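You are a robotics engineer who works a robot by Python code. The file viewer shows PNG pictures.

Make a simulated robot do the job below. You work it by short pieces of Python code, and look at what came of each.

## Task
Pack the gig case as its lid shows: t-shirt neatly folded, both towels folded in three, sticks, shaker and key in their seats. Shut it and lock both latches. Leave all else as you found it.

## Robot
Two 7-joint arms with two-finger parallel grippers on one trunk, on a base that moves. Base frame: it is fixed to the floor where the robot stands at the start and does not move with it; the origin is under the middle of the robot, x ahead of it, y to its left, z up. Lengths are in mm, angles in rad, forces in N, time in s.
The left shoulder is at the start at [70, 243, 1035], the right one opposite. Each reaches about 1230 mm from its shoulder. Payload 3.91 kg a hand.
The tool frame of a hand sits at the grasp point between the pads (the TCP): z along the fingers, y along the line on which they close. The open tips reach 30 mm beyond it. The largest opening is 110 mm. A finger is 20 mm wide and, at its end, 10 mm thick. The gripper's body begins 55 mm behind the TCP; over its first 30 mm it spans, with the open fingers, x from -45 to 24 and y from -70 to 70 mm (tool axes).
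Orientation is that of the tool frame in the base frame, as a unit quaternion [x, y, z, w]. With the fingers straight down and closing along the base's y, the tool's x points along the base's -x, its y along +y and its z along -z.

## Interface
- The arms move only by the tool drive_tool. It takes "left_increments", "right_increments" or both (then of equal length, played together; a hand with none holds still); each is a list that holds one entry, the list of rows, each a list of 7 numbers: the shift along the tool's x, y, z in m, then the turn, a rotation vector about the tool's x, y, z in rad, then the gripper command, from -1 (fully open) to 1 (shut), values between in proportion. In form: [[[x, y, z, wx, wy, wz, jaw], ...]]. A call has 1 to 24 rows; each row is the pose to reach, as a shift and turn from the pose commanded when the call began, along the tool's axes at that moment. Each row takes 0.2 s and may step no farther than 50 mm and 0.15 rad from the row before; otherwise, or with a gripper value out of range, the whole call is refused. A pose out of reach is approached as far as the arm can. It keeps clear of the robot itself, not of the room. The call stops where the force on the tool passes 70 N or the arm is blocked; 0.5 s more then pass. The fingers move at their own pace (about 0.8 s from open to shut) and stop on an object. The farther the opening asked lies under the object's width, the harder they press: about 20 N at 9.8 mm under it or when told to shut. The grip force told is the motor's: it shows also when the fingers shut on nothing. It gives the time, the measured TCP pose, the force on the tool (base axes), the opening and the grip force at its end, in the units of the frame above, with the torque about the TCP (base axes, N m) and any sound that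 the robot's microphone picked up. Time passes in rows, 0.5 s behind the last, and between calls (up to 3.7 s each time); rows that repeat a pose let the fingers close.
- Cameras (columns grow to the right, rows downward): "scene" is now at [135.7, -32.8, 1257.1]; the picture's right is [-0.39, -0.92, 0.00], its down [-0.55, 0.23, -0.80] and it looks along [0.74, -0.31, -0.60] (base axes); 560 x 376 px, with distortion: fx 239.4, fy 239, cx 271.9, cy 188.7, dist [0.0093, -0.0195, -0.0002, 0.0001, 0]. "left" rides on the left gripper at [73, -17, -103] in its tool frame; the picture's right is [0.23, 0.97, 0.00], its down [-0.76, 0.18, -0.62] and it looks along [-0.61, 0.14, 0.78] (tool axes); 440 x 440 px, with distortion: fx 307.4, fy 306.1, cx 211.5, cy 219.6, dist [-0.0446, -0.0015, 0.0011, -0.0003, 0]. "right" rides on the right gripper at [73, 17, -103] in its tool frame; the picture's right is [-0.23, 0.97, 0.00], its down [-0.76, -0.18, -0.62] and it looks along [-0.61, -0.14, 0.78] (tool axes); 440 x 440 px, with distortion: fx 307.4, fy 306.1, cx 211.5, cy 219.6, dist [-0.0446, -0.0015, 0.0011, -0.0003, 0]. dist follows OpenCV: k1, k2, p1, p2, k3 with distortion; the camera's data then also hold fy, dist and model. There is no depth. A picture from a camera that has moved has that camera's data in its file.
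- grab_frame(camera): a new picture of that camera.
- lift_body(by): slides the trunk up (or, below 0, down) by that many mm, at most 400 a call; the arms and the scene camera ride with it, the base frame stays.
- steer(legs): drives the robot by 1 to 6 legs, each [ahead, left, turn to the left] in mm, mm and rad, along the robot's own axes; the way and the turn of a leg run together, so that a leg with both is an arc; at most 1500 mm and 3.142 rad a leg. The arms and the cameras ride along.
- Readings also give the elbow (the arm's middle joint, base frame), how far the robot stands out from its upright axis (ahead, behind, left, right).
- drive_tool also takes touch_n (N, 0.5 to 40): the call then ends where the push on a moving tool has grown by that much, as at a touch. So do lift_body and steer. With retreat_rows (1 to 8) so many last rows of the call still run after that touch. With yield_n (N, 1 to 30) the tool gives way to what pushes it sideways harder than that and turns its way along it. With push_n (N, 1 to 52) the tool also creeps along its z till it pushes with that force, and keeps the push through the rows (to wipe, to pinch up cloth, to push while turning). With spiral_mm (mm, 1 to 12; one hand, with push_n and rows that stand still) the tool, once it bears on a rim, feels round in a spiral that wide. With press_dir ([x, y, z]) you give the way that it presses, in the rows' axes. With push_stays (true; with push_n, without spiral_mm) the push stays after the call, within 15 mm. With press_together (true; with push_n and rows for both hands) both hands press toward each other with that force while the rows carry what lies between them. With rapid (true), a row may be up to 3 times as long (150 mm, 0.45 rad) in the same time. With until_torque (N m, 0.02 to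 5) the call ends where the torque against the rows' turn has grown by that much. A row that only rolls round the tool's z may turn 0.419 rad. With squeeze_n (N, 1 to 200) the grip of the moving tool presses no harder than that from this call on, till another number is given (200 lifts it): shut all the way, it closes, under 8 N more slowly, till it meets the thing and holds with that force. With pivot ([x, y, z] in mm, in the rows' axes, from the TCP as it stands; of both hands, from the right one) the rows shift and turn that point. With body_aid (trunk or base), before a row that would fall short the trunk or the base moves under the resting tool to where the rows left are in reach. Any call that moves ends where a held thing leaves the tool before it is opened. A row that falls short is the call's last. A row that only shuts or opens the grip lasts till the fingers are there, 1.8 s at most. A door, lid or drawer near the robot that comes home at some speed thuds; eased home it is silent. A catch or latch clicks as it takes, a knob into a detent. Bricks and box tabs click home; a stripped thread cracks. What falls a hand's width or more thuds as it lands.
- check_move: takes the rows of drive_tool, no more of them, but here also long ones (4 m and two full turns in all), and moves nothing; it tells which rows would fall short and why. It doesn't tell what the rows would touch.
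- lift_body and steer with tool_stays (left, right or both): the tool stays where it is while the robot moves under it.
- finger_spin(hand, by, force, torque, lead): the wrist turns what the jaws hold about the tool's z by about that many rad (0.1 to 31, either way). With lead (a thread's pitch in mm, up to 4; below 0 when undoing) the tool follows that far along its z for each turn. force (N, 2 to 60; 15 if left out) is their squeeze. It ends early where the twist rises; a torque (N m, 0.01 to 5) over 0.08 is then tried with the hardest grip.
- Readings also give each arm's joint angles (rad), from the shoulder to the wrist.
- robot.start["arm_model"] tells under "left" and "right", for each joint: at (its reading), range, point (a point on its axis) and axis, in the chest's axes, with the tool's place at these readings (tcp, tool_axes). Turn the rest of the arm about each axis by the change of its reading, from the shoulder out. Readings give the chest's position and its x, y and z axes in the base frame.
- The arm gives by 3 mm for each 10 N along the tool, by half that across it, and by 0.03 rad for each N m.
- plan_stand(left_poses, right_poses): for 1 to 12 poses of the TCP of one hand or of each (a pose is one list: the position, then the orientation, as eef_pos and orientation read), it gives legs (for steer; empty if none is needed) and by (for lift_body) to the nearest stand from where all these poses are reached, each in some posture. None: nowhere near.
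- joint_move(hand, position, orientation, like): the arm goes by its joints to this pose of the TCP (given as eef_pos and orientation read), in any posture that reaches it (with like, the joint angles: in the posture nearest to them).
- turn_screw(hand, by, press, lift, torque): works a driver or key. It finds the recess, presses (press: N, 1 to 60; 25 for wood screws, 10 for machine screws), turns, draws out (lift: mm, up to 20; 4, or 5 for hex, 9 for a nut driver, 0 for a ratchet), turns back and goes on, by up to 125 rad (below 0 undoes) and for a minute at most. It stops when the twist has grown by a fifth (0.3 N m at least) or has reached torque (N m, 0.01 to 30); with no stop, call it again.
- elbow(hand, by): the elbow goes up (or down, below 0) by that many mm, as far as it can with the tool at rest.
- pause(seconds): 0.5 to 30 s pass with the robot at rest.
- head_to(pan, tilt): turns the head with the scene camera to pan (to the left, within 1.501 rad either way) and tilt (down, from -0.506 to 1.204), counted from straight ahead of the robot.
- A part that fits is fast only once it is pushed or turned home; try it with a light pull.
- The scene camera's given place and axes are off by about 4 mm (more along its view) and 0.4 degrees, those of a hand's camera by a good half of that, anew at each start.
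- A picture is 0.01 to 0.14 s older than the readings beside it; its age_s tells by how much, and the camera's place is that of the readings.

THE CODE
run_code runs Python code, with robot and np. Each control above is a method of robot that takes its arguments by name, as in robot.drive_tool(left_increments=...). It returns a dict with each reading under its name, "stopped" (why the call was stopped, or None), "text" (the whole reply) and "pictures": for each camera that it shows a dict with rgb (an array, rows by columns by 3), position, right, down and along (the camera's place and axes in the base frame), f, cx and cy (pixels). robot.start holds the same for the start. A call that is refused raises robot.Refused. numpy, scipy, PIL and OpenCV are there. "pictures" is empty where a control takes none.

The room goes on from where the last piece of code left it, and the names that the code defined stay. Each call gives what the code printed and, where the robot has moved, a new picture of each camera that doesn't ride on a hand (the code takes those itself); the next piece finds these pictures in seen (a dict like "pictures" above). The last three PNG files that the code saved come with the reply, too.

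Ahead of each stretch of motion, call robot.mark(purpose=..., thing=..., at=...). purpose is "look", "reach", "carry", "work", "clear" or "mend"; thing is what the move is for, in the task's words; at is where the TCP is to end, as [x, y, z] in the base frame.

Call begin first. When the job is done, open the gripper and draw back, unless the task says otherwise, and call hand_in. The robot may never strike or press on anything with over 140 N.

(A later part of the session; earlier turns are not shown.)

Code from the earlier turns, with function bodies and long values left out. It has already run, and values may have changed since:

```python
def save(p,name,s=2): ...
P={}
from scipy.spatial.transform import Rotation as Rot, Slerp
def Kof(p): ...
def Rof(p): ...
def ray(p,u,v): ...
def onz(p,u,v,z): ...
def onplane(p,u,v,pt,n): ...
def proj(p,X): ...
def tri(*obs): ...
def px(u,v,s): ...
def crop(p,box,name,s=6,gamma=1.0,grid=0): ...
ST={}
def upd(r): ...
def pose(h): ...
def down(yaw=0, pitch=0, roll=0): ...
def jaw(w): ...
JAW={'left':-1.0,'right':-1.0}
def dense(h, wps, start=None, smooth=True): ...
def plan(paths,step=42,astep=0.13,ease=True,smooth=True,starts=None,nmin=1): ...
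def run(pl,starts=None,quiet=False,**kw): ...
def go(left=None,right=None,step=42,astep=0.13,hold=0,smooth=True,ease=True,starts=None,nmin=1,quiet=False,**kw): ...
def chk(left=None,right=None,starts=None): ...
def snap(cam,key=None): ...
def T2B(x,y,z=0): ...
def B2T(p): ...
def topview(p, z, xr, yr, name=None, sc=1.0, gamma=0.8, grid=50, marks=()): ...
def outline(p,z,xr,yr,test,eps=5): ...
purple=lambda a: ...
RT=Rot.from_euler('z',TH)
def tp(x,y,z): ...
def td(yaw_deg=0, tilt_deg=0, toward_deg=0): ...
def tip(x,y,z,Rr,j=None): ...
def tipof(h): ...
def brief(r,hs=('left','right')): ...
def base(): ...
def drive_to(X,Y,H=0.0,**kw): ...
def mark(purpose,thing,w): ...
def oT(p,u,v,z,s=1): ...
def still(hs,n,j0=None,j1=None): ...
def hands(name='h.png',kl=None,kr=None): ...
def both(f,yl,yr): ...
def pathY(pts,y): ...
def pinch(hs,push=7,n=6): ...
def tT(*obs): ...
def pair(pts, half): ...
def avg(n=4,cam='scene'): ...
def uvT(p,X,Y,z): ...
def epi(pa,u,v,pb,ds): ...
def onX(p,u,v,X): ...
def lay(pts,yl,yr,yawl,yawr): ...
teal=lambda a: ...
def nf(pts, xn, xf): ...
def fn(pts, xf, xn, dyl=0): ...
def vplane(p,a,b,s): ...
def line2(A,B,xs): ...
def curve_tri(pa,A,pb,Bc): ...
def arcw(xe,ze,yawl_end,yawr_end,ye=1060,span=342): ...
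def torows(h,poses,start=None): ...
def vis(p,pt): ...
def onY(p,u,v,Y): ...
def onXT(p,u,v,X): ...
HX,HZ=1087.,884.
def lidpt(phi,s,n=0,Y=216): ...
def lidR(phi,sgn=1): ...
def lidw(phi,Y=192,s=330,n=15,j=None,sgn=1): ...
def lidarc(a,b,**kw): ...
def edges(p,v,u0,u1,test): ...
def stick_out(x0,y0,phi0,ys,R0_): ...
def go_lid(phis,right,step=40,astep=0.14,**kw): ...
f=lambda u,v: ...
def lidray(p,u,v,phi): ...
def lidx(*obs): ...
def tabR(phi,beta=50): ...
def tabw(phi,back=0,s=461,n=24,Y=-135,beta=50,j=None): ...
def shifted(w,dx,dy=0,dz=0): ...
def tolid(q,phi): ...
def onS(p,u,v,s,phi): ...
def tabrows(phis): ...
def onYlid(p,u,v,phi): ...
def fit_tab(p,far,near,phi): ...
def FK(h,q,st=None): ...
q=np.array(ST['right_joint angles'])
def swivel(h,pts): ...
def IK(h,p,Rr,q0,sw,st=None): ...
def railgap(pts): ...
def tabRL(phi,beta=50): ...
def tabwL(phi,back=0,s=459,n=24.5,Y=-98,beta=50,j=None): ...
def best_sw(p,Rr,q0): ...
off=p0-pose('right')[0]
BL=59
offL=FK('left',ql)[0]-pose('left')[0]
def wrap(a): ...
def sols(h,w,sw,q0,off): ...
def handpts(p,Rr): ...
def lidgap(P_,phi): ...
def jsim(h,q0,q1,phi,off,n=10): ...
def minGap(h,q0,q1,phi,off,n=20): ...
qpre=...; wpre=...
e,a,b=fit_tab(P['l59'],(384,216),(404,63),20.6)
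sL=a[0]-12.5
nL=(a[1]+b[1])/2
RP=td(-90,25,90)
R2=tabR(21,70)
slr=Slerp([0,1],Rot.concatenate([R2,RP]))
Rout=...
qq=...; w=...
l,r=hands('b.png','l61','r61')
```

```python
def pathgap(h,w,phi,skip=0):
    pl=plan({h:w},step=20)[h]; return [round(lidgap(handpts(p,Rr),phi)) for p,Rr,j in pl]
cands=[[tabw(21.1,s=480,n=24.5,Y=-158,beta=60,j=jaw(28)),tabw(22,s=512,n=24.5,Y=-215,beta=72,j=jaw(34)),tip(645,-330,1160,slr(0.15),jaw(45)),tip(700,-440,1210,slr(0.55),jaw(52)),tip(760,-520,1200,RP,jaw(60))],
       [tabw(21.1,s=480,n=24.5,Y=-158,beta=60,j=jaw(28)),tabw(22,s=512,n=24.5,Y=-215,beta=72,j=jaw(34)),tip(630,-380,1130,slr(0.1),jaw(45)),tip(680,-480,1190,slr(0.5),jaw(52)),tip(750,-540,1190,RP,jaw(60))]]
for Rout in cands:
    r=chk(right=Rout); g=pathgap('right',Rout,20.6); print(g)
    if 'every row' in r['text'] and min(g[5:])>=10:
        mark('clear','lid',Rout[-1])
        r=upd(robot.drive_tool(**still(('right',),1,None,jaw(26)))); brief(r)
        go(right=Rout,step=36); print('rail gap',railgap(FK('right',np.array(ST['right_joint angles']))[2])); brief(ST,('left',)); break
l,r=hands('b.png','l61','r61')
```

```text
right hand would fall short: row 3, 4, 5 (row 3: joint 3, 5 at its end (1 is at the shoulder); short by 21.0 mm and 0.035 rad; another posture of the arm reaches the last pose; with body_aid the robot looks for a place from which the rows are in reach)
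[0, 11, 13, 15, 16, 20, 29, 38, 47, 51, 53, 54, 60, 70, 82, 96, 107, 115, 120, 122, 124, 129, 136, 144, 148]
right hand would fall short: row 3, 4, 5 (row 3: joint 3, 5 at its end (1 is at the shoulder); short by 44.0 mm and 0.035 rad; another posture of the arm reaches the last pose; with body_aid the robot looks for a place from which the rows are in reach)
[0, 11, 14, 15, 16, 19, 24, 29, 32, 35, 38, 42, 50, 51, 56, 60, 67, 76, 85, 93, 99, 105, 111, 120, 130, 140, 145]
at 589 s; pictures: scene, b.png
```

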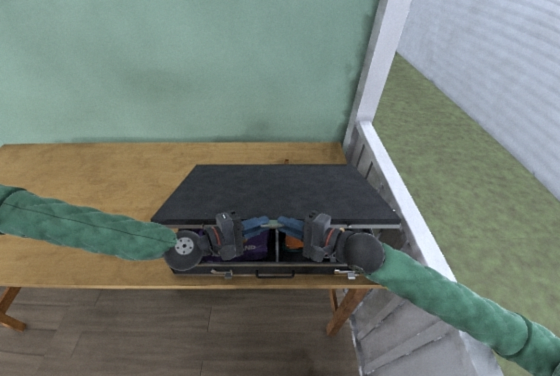

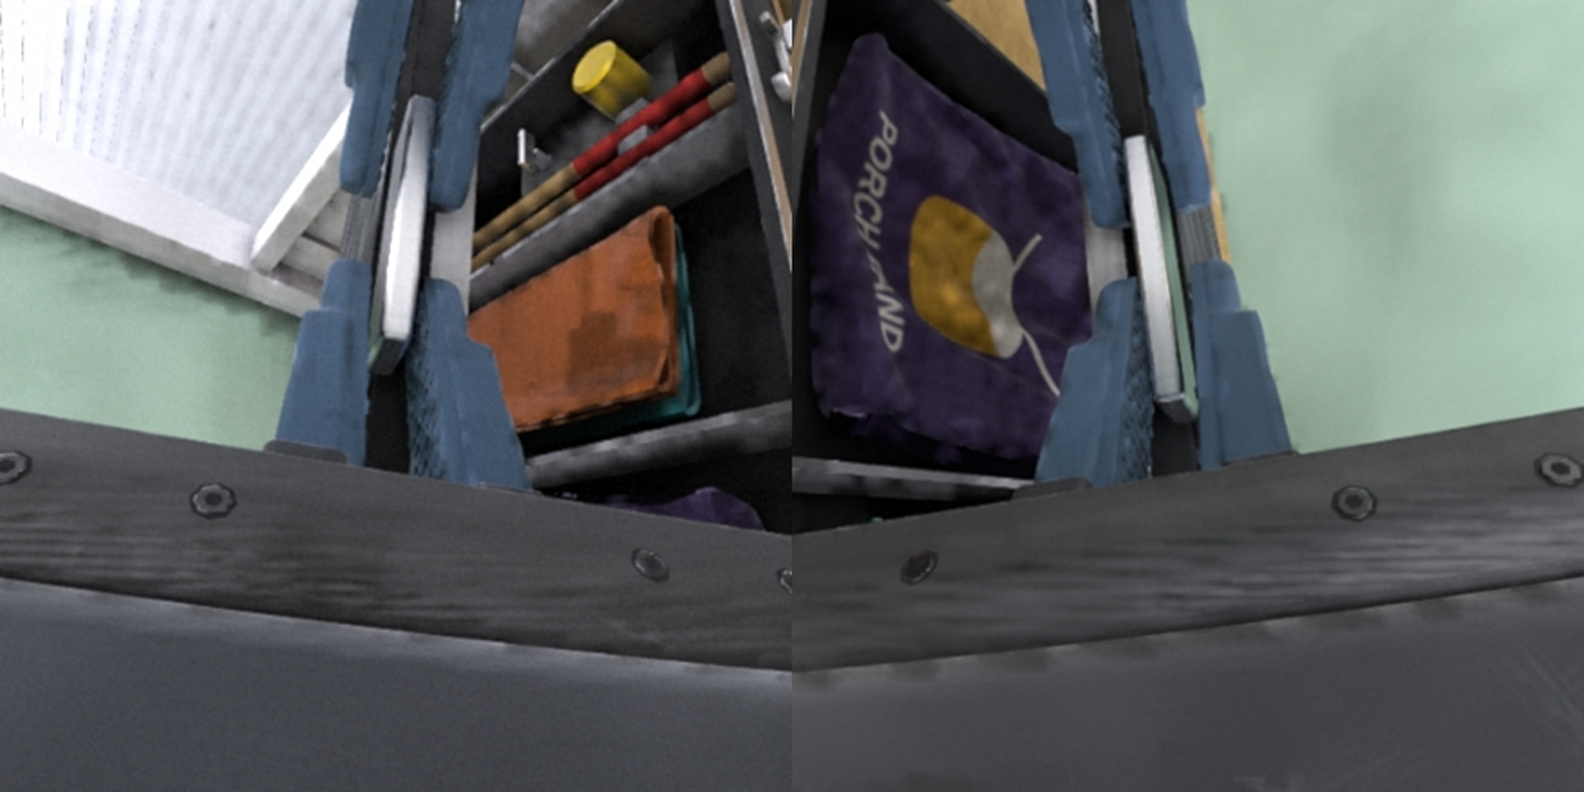

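```python
Rout=[tabw(21.1,s=480,n=24.5,Y=-158,beta=60,j=jaw(28)),tabw(21.6,s=516,n=24.5,Y=-215,beta=70,j=jaw(34))]
r=chk(right=Rout)
if 'every row' in r['text']:
    mark('clear','lid',Rout[-1])
    r=upd(robot.drive_tool(**still(('right',),1,None,jaw(26)))); brief(r)
    go(right=Rout,step=30); print('rail gap',railgap(FK('right',np.array(ST['right_joint angles']))[2])); brief(ST,('left',))
    hp=handpts(*pose('right')); print('min radius of right hand from hinge',np.hypot(hp[:,0]-HX,hp[:,2]-HZ).min())
    TL=dict(s=455,n=26,Y=-103,beta=BL)
    chk(left=[tabwL(x,**TL) for x in (16,12,8,4,0)])
l,r=hands('b.png','l61','r61')
```

```text
every row is in reach
t=591.2 stopped=None
 left tipT [ 671.83 -102.67 1066.92] zdir [(0.48), (-0.86), (-0.18)] xdir [(-0.8), (-0.51), (0.3)] F_T [-2.57 -0.61 -4.5 ] Tq [-0.01, -0.04, 0.0] w 13.7 g 2.8 elbowT [ 549.  545. 1311.] j [1.389, 0.944, -2.138, 2.407, 2.25, 0.567, 0.712]
 right tipT [ 670.64 -134.58 1070.77] zdir [(0.52), (0.83), (-0.2)] xdir [(-0.78), (0.56), (0.3)] F_T [-0.86  1.29  1.2 ] Tq [-0.12, -0.01, -0.19] w 25.6 g 0.0 elbowT [ 310. -746. 1024.] j [0.178, 0.841, -0.773, 2.433, -2.634, 0.459, -1.044]
 right joints allow a turn about the tool's z of: [3.665, -2.269] | stops so far: 1
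t=593.7 stopped=None
 right tipT [ 615.91 -215.38 1097.71] zdir [(0.32), (0.94), (-0.12)] xdir [(-0.88), (0.34), (0.34)] F_T [-0.37  1.71  0.9 ] Tq [-0.08, -0.05, -0.11] w 33.5 g 0.1 elbowT [ 357. -868. 1265.] j [0.82, 1.281, -1.496, 2.457, -2.225, -0.106, -1.215]
 right joints allow a turn about the tool's z of: [4.712, -2.269] | stops so far: 1
rail gap 216
t=593.7 stopped=None
 left tipT [ 671.72 -102.8  1066.96] zdir [(0.48), (-0.86), (-0.18)] xdir [(-0.81), (-0.51), (0.3)] F_T [-1.88  1.8  -4.9 ] Tq [-0.03, -0.05, -0.05] w 13.7 g 2.0 elbowT [ 548.  545. 1312.] j [1.389, 0.948, -2.138, 2.407, 2.248, 0.565, 0.712]
 right joints allow a turn about the tool's z of: [4.712, -2.269] | stops so far: 1
min radius of right hand from hinge 490.3895026620792
every row is in reach
at 594 s; pictures: scene, b.png
```

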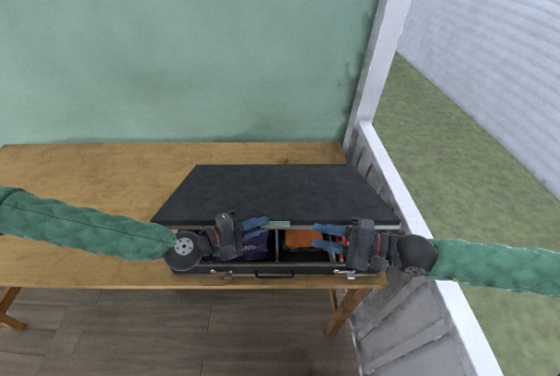

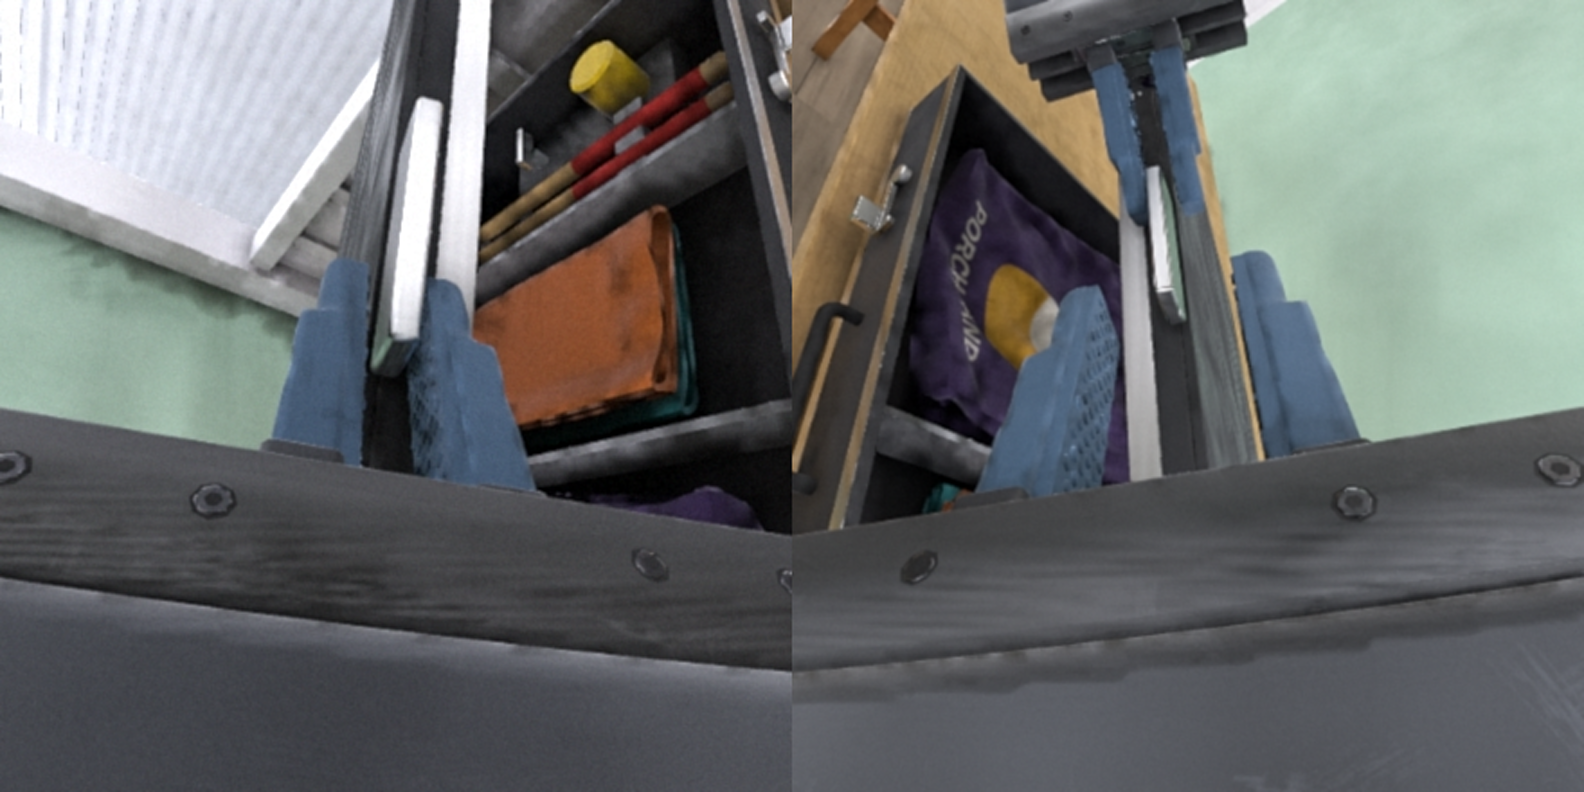

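```python
r=avg(4,'right'); P['r61']=r; crop(r,(20,80,85,140),'a.png',s=14,gamma=0.8,grid=5)
p=avg(4,'scene'); P['s47']=p
crop(P['s45'],(205,260,245,285),'b.png',s=22,gamma=0.9,grid=5)
crop(P['l59'],(375,0,430,55),'c.png',s=14,gamma=0.8,grid=5)
```

```text
at 594 s; pictures: a.png, b.png, c.png
```

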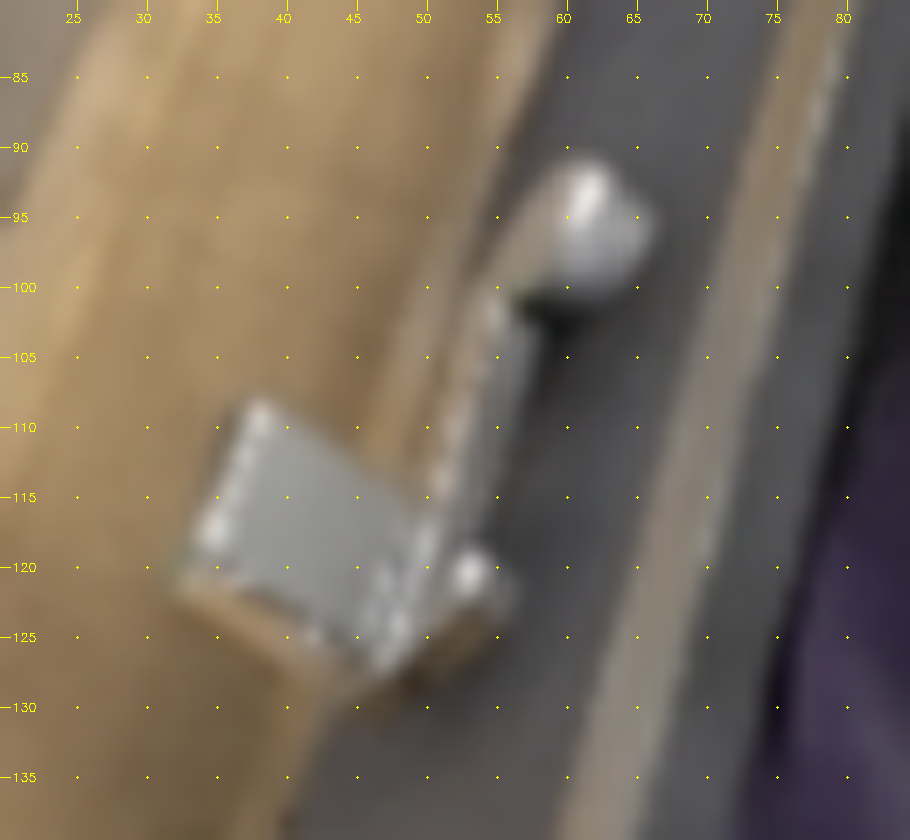

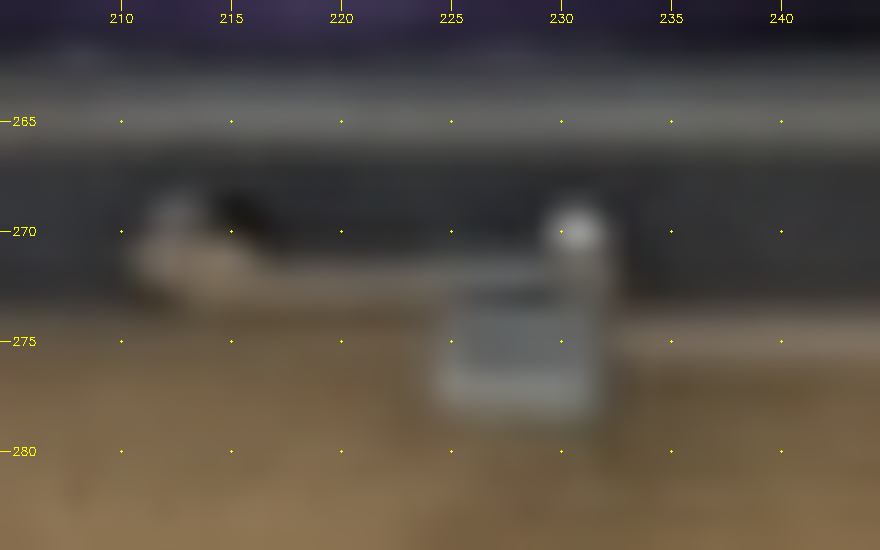

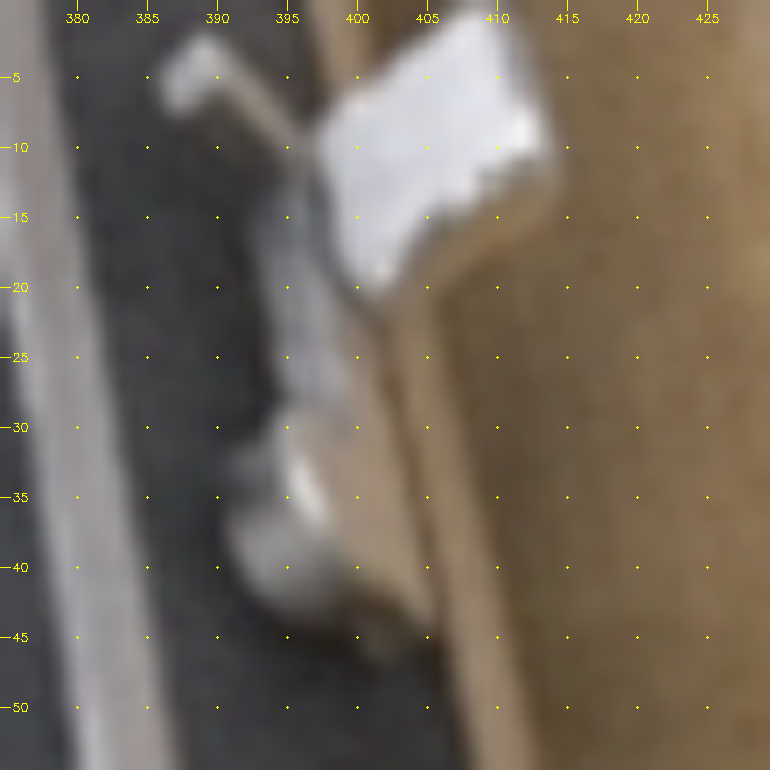

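```python
r=P['r61']; s=P['s45']
print('L paddle outer +Y',tT((r,37.7,108),(s,224.5,276.8)),'outer -Y',tT((r,33.3,119.5),(s,231.7,277)))
print('L hook tip',tT((r,54,120.5),(s,230.7,269.8)),'pivot face',tT((r,58.5,97),(s,213,271.3)))
print('with s2',tT((r,37.7,108),(P['s2'],225.7,308.7)),tT((r,33.3,119.5),(P['s2'],235.8,308.3)),tT((r,54,120.5),(P['s2'],234.3,298.5)),tT((r,58.5,97),(P['s2'],211,302)))
l=P['l59']
print('R paddle',tT((l,413,10.5),(P['s2'],382.7,295.5)),tT((l,409.5,0),(P['s2'],391,294.5)),'hook',tT((l,388.3,4.7),(P['s2'],388,286.3)),'pivot',tT((l,399.5,36),(P['s2'],367,289.5)))
def lrow(x):
    beta=np.interp(x,[4,18],[45,BL]); return tabwL(x,s=455,n=26,Y=-103,beta=beta)
chk(left=[lrow(x) for x in (18,15,12,8,4,0)])
qq=np.array(ST['left_joint angles'])
for x in (18,12,8,4,0):
    w=lrow(x); qq,pp,c=IK('left',w[0]+offL,w[1],qq,15); print(x,qq)
```

```text
L paddle outer +Y ([618.6, 37.8, 842.3], [1.3, 1.3]) outer -Y ([618.2, 14.5, 842.3], [1.1, 1.1])
L hook tip ([636.1, 18.0, 857.5], [0.4, 0.4]) pivot face ([636.3, 77.0, 846.9], [0.1, 0.1])
with s2 ([617.8, 38.5, 841.3], [0.3, 0.3]) ([617.2, 14.8, 841.2], [0.3, 0.3]) ([635.4, 18.7, 855.4], [1.2, 1.2]) ([635.5, 74.8, 848.7], [0.1, 0.1])
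R paddle ([614.7, -358.7, 842.4], [1.1, 1.1]) ([616.2, -382.5, 841.5], [1.4, 1.4]) hook ([636.5, -385.5, 852.1], [0.2, 0.2]) pivot ([633.0, -324.7, 849.1], [1.1, 1.1])
every row is in reach
18 [ 1.25  0.97 -2.04  2.4   2.21  0.55  0.64]
12 [ 1.09  0.94 -2.02  2.36  2.12  0.71  0.51]
8 [ 0.99  0.91 -2.    2.32  2.04  0.81  0.46]
4 [ 0.89  0.87 -1.98  2.27  1.95  0.91  0.43]
0 [ 0.83  0.85 -1.97  2.19  1.82  0.93  0.47]
at 594 s; pictures: scene
```

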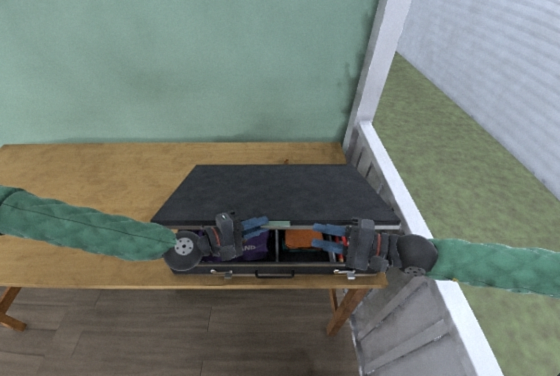

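```python
mark('work','lid',lrow(0))
run({'left':[(lrow(x)[0],lrow(x)[1],JAW['left']) for x in (19,16.5,13.7,11,8.5,6.3,4.5,3.1,2.1,1.3,0.7,0.25,-0.1)]})
p=avg(3,'scene'); P['s48']=p; l,r=hands('b.png','l62','r62'); crop(p,(160,230,400,300),'a.png',s=6,gamma=0.8,grid=10)
```

```text
t=597.3 stopped=None
 left tipT [ 633.18 -101.79  909.46] zdir [(0.71), (-0.7), (0.0)] xdir [(-0.7), (-0.71), (-0.0)] F_T [-0.33  0.37 -0.6 ] Tq [-0.04, -0.08, 0.01] w 12.2 g 0.1 elbowT [ 544.  486. 1156.] j [0.997, 0.785, -2.171, 2.182, 1.854, 1.068, 0.511]
 left joints allow a turn about the tool's z of: [3.665, -2.443] | stops so far: 1
at 597 s; pictures: scene, b.png, a.png
```

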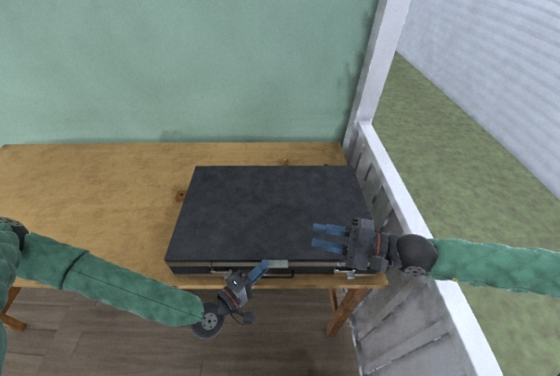

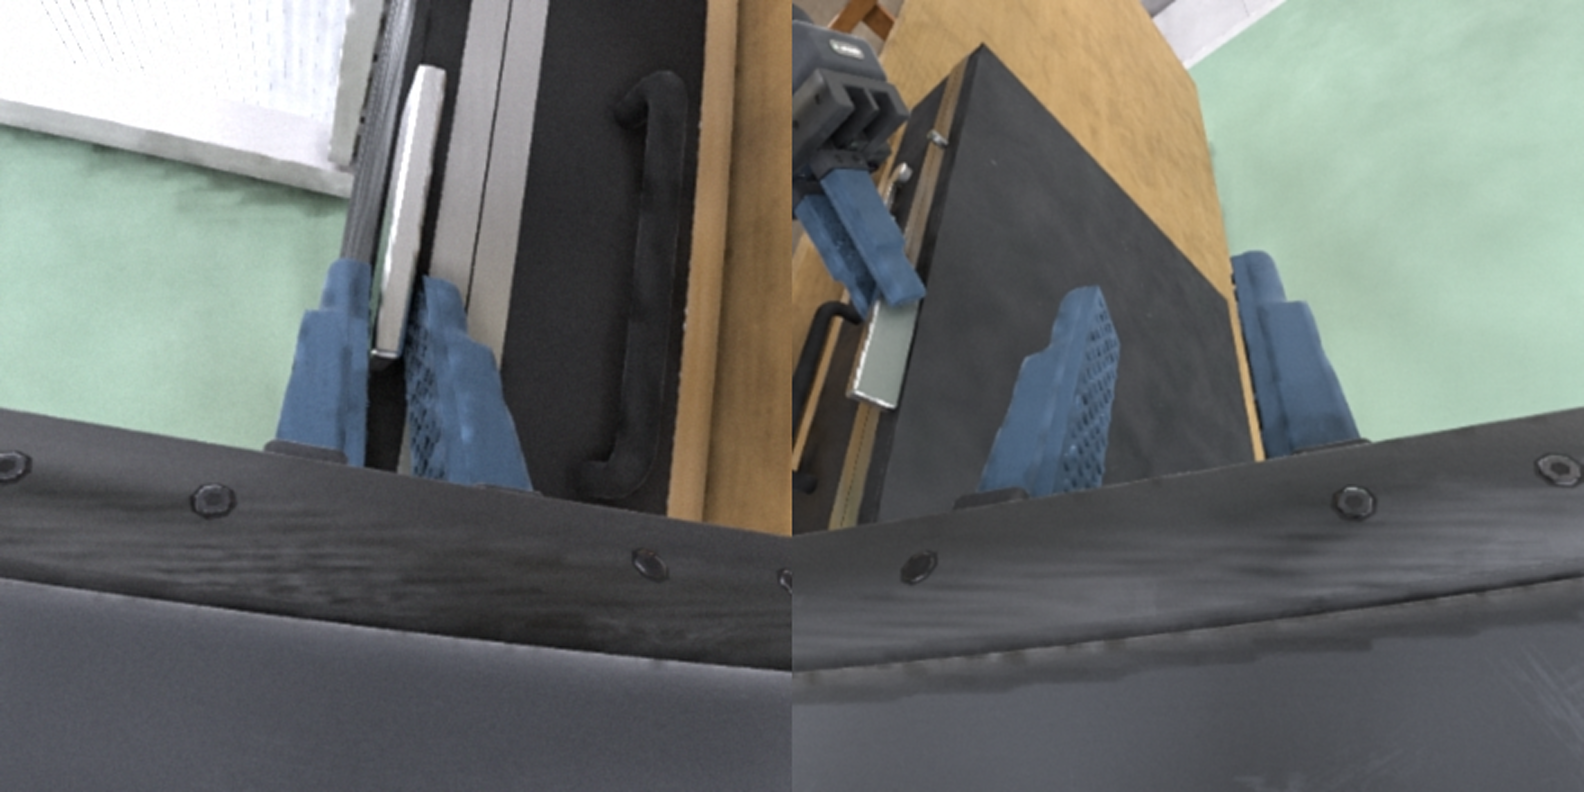

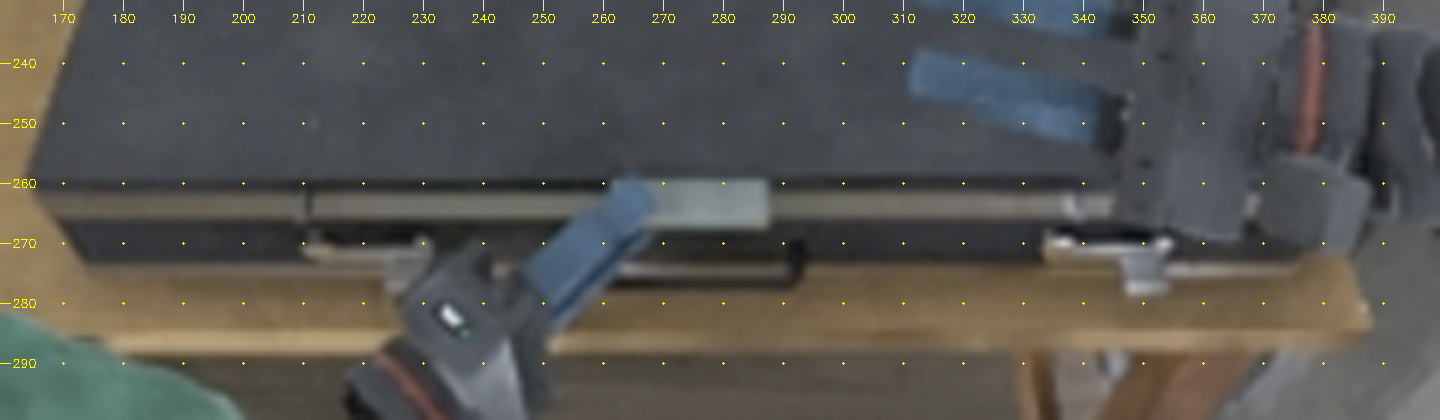

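```python
print('pin',tT((P['r62'],(931-792)/1.8,137/1.8),(P['s48'],210.5,265)),tT((P['r62'],(943-792)/1.8,143/1.8),(P['s48'],210.7,261.5)))
RLt=tabRL(0,0); print((RT.inv()*RLt).as_matrix())
Lw=[tabwL(-0.15,42,s=455,n=26,Y=-103,beta=45,j=jaw(16)),tip(575,-25,880,tabRL(0,22),jaw(8)),tip(588,14,826,RLt,1.0)]
def latch_path(py,pz,X,ths,r0=50,r1=53):
    out=[]
    for th in ths:
        a=np.radians(th); rr=np.interp(th,[0,60],[r0,r1]); cy=py-rr*np.cos(a)-12*np.sin(a); cz=pz+rr*np.sin(a)-12*np.cos(a)
        out.append(tip(X,cy-10,cz-10,RLt))
    return out
r=chk(left=Lw+latch_path(77,848,630,(0,30,60,90))+[tip(580,50,890,RLt),tip(575,-200,850,RLt),tip(588,-388,826,RLt)]+latch_path(-324,848,630,(0,30,60,90)))
r=chk(left=Lw)
if 'every row' in r['text']:
    mark('reach','left latch',tip(630,17,824,RLt)); go(left=Lw,step=32)
p=avg(3,'scene'); P['s49']=p; l,r=hands('b.png','l63','r63')
```

```text
pin ([631.5, 72.6, 897.6], [0.6, 0.6]) ([640.9, 73.2, 900.4], [1.4, 1.4])
[[ 0.  0.  1.]
 [-1.  0.  0.]
 [ 0. -1.  0.]]
every row is in reach
every row is in reach
t=599.5 stopped=None
 left tipT [587.04  14.18 826.11] zdir [(1.0), (0.0), (0.0)] xdir [(0.0), (-1.0), (-0.0)] F_T [ 0.06  0.29 -0.5 ] Tq [0.02, -0.06, -0.02] w 0.0 g 15.7 elbowT [ 429.  468. 1032.] j [0.565, 0.75, -1.941, 2.079, 1.937, 1.731, 0.346]
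 left joints allow a turn about the tool's z of: [3.491, -2.618] | stops so far: 1
at 599 s; pictures: scene, b.png
```

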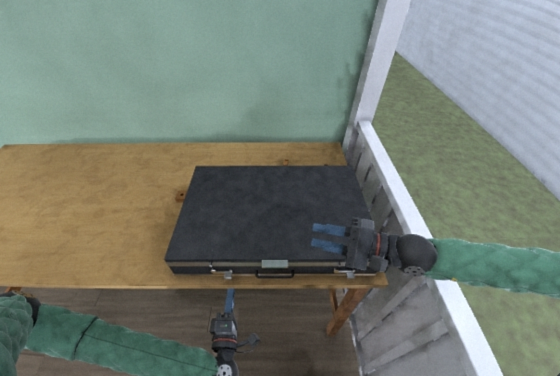

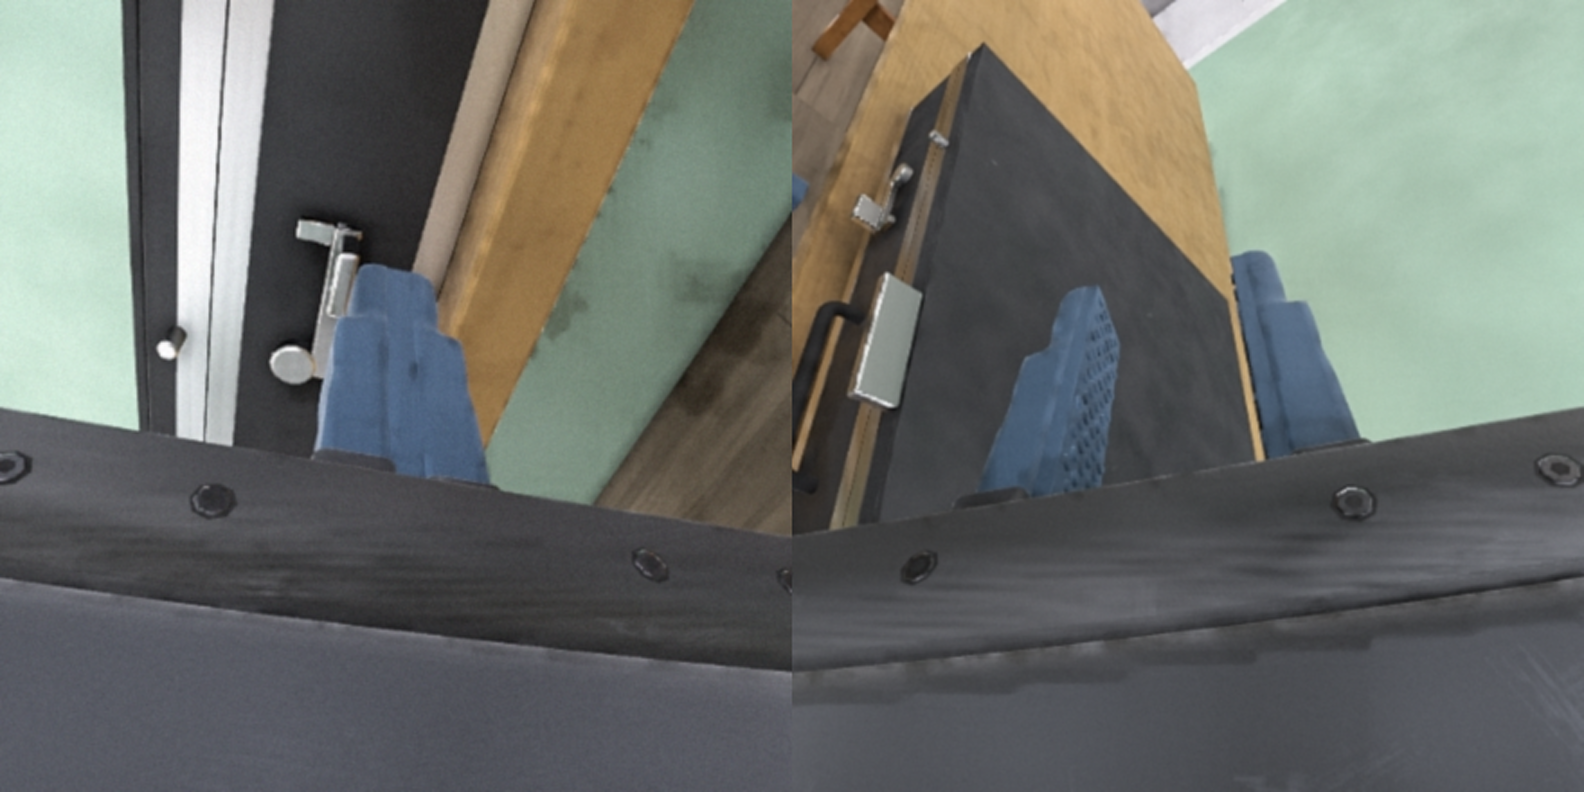

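```python
l=avg(4,'left'); P['l63']=l; r=P['r61']
crop(l,(75,105,225,230),'a.png',s=8,gamma=0.8,grid=10)
r2=avg(4,'right'); P['r63']=r2; crop(r2,(20,60,100,140),'b.png',s=12,gamma=0.8,grid=5)
print('pivot',tT((l,162,203),(r2,58.5,97)),'pin end',tT((l,92.7,195),(r2,77,75.5)),'hook tip',tT((l,165.5,127.5),(r2,54,120.5)))
print('paddle outer +Y',tT((l,185,175),(r2,37.7,108)),'outer -Y',tT((l,190,143),(r2,33.3,119.5)))
print('joint line',onXT(l,120,150,643),'face via pin base',tT((l,99.5,185),(r2,84.5,79)))
```

```text
pivot ([635.0, 74.6, 848.6], [0.6, 0.6]) pin end ([630.2, 74.9, 896.4], [0.5, 0.5]) hook tip ([636.4, 19.1, 854.7], [0.7, 0.7])
paddle outer +Y ([618.5, 39.6, 837.9], [1.0, 1.0]) outer -Y ([618.1, 17.0, 838.3], [0.1, 0.1])
joint line [643.    43.62 882.41] face via pin base ([641.7, 76.0, 896.9], [1.9, 1.9])
at 599 s; pictures: a.png, b.png
```

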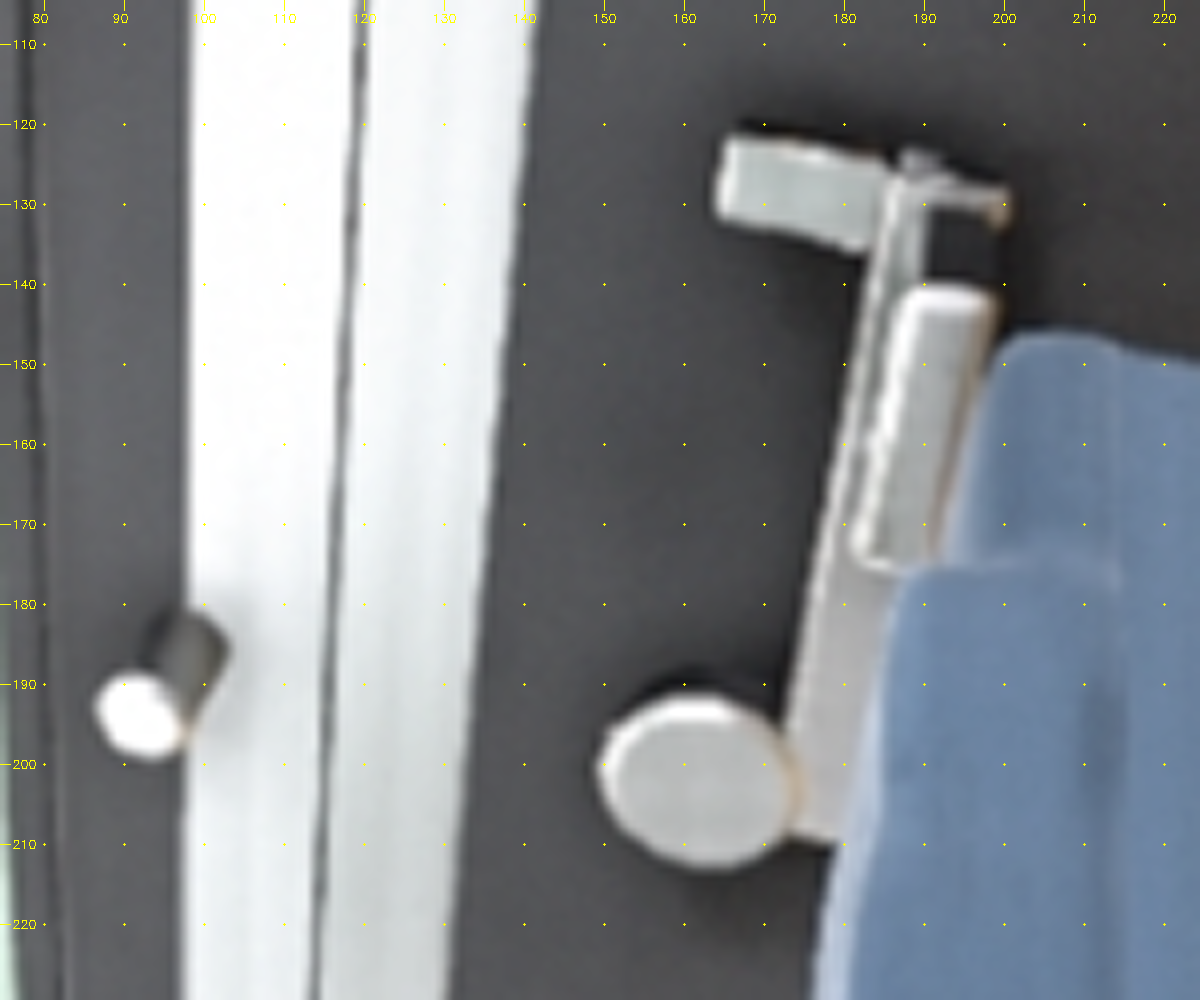

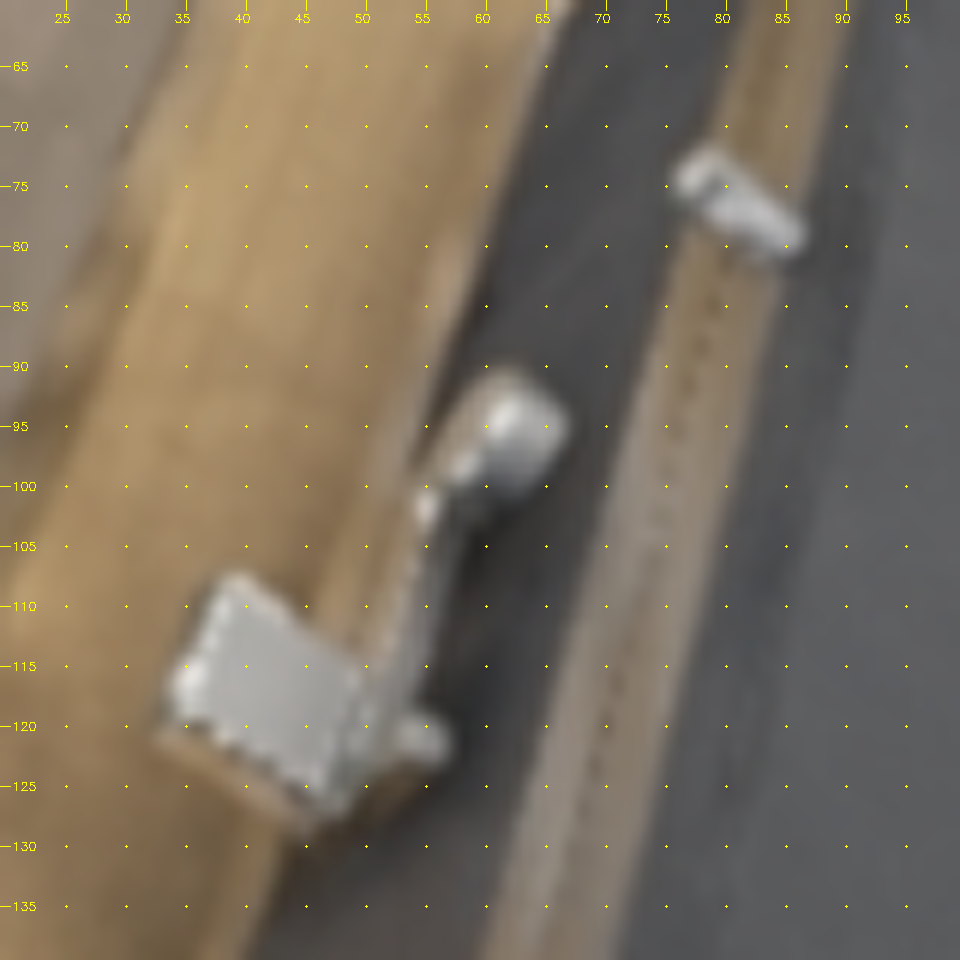

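```python
def latch_path(py,pz,X,ths,r0=48,r1=52,offs=15.5):
    out=[]
    for th in ths:
        a=np.radians(th); rr=np.interp(th,[0,60],[r0,r1]); cy=py-rr*np.cos(a)-offs*np.sin(a); cz=pz+rr*np.sin(a)-offs*np.cos(a)
        out.append(tip(X,cy-10,cz-10,RLt))
    return out
go(left=[tip(605,17,821.8,RLt),tip(630,17,821.5,RLt)],step=18)
mark('work','left latch',latch_path(74.7,848.5,630,(90,))[0])
if abs(ST['left_wrist_force'][0])<3:
    go(left=latch_path(74.7,848.5,630,range(5,106,5)),step=5,ease=False,touch_n=10)
l,r=hands('b.png','l64','r64'); crop(r,(20,50,110,140),'a.png',s=10,gamma=0.8,grid=10)
```

```text
t=600.6 stopped=None
 left tipT [630.89  16.21 822.16] zdir [(1.0), (0.0), (-0.0)] xdir [(0.0), (-1.0), (0.0)] F_T [-0.18  0.14 -0.2 ] Tq [0.01, -0.03, 0.0] w 0.0 g 15.8 elbowT [ 443.  468. 1040.] j [0.602, 0.752, -1.906, 2.044, 1.993, 1.677, 0.379]
 left joints allow a turn about the tool's z of: [3.491, -2.618] | stops so far: 1
t=605.0 stopped=stopped in row 19 (left hand): the force on the tool changed by as much as was asked; the commanded pose now lies on the row's line, as far along as the tool got
 left tipT [629.7   50.46 890.83] zdir [(1.0), (-0.0), (-0.0)] xdir [(-0.0), (-1.0), (0.0)] F_T [ 0.18 -0.65 -0.3 ] Tq [0.03, -0.03, -0.03] w 0.0 g 16.1 elbowT [ 432.  514. 1085.] j [0.644, 0.867, -1.897, 2.204, 1.998, 1.653, 0.326]
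 left joints allow a turn about the tool's z of: [3.491, -2.793] | stops so far: 1 | stopped in row 19 (left hand): the force on the tool changed by as much as was asked; the commanded pose now lies on the row's line, as far along as the tool got
at 605 s; pictures: scene, b.png, a.png
```

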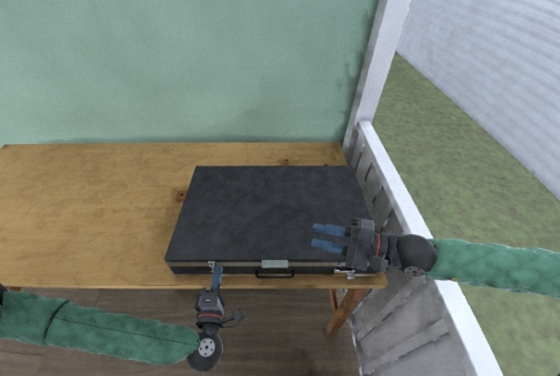

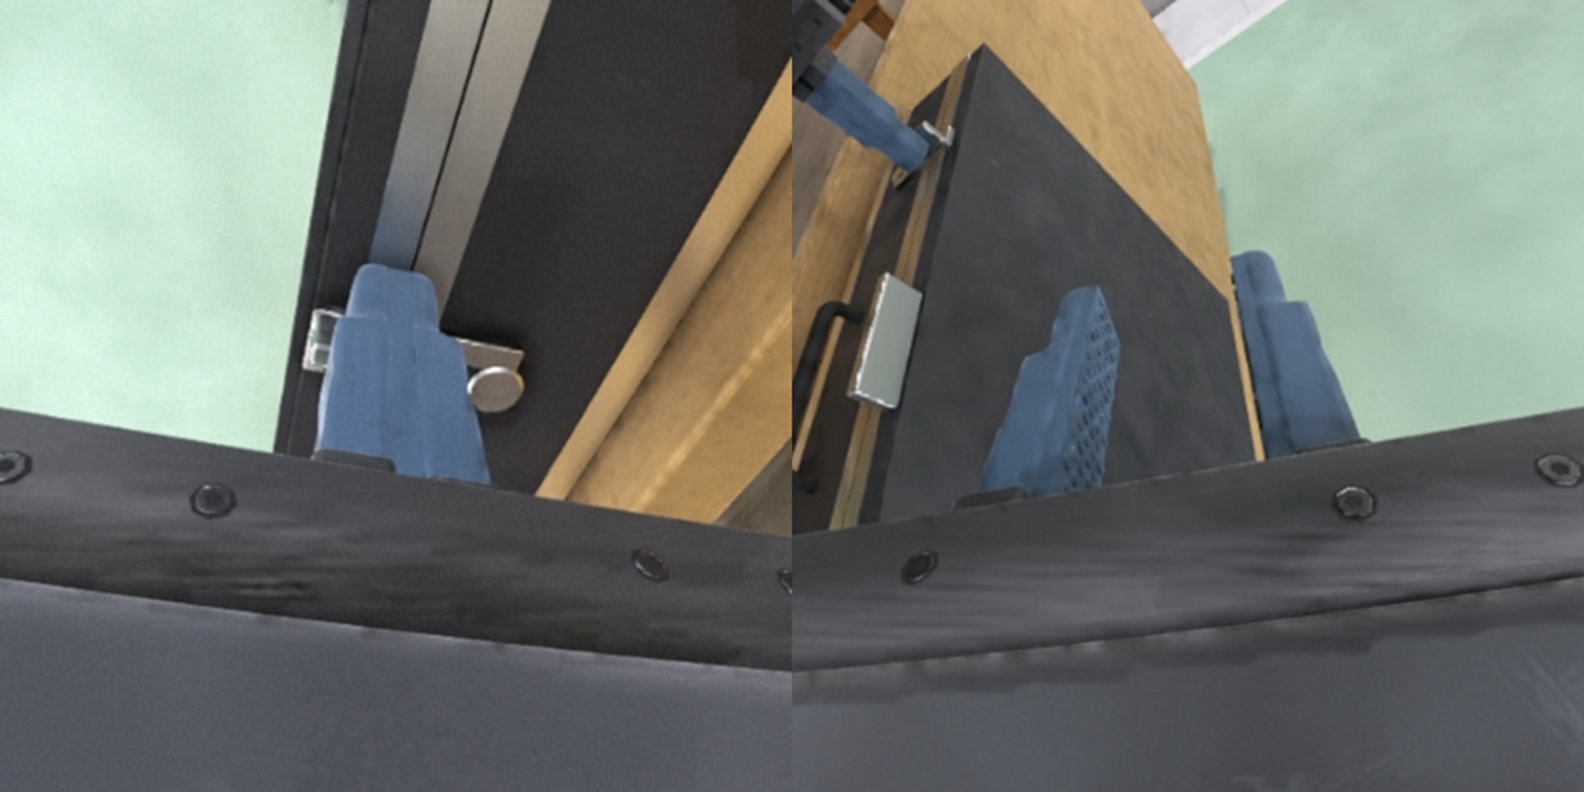

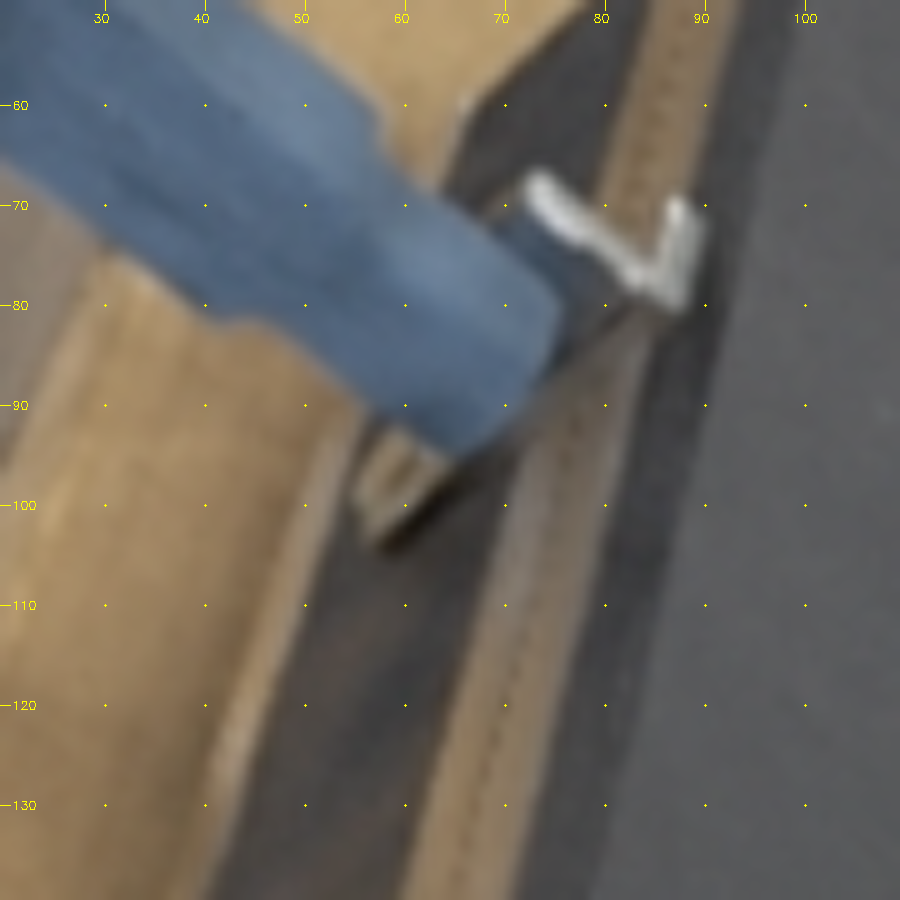

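```python
mark('reach','right latch',tip(630,-383,822,RLt))
go(left=[tip(615,45,890,RLt),tip(585,20,880,RLt)],step=25,quiet=True)
l=avg(3,'left'); P['l65']=l; crop(l,(90,110,280,260),'a.png',s=6,gamma=0.8,grid=10)
W=[tip(565,-150,860,RLt),tip(570,-330,835,RLt),tip(588,-386,826,RLt)]
r=chk(left=W)
qq=np.array(ST['left_joint angles'])
for sw in (-20,0,20,35):
    w=tip(630,-383,822,RLt); q2,pp,c=IK('left',w[0]+offL,w[1],qq,sw); print(sw,q2,[B2T(pp[i]).round() for i in (3,4,5)])
print('sw now',swivel('left',FK('left',qq)[2]))
```

```text
every row is in reach
-20 [ 0.08  0.02 -1.31  1.59  1.66  1.31 -0.02] [array([274.,  98., 854.]), array([318., -56., 820.]), array([ 407., -383.,  827.])]
0 [ 0.32  0.05 -1.57  1.59  1.89  1.56  0.03] [array([390., 114., 879.]), array([403., -44., 838.]), array([ 407., -383.,  827.])]
20 [ 0.56  0.02 -1.83  1.59  2.14  1.79  0.14] [array([497.,  98., 928.]), array([482., -56., 874.]), array([ 407., -383.,  827.])]
35 [ 0.73 -0.04 -2.02  1.59  2.35  1.94  0.27] [array([565.,  67., 979.]), array([531., -79., 911.]), array([ 407., -383.,  827.])]
sw now 13.998922499778212
at 606 s; pictures: scene, a.png
```

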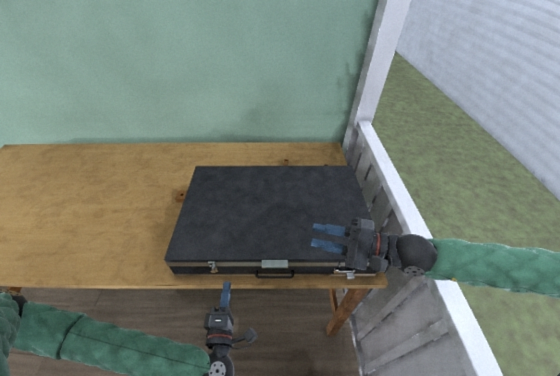

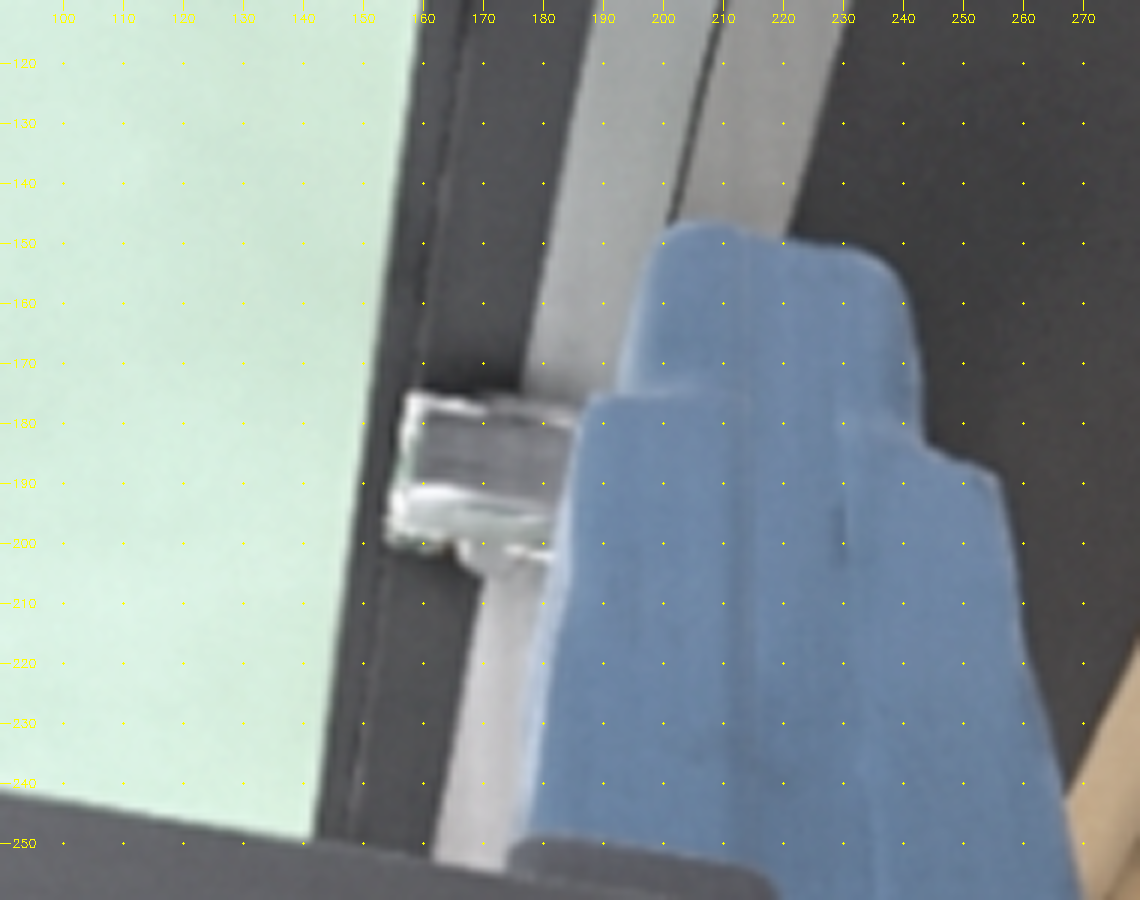

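```python
go(left=W,step=40)
l=avg(4,'left'); P['l66']=l; crop(l,(75,105,225,230),'a.png',s=8,gamma=0.8,grid=10)
r2=avg(3,'right'); P['r66']=r2; crop(r2,(20,50,110,140),'b.png',s=10,gamma=0.8,grid=10)
```

```text
t=609.1 stopped=None
 left tipT [ 588.18 -385.2   824.76] zdir [(1.0), (0.0), (0.0)] xdir [(0.0), (-1.0), (0.0)] F_T [ 0.08  0.39 -0.5 ] Tq [0.03, -0.06, -0.04] w 0.0 g 15.9 elbowT [395. 115. 881.] j [0.344, 0.051, -1.665, 1.618, 1.904, 1.662, 0.038]
 left joints allow a turn about the tool's z of: [3.142, -2.967] | stops so far: 1
at 609 s; pictures: scene, a.png, b.png
```

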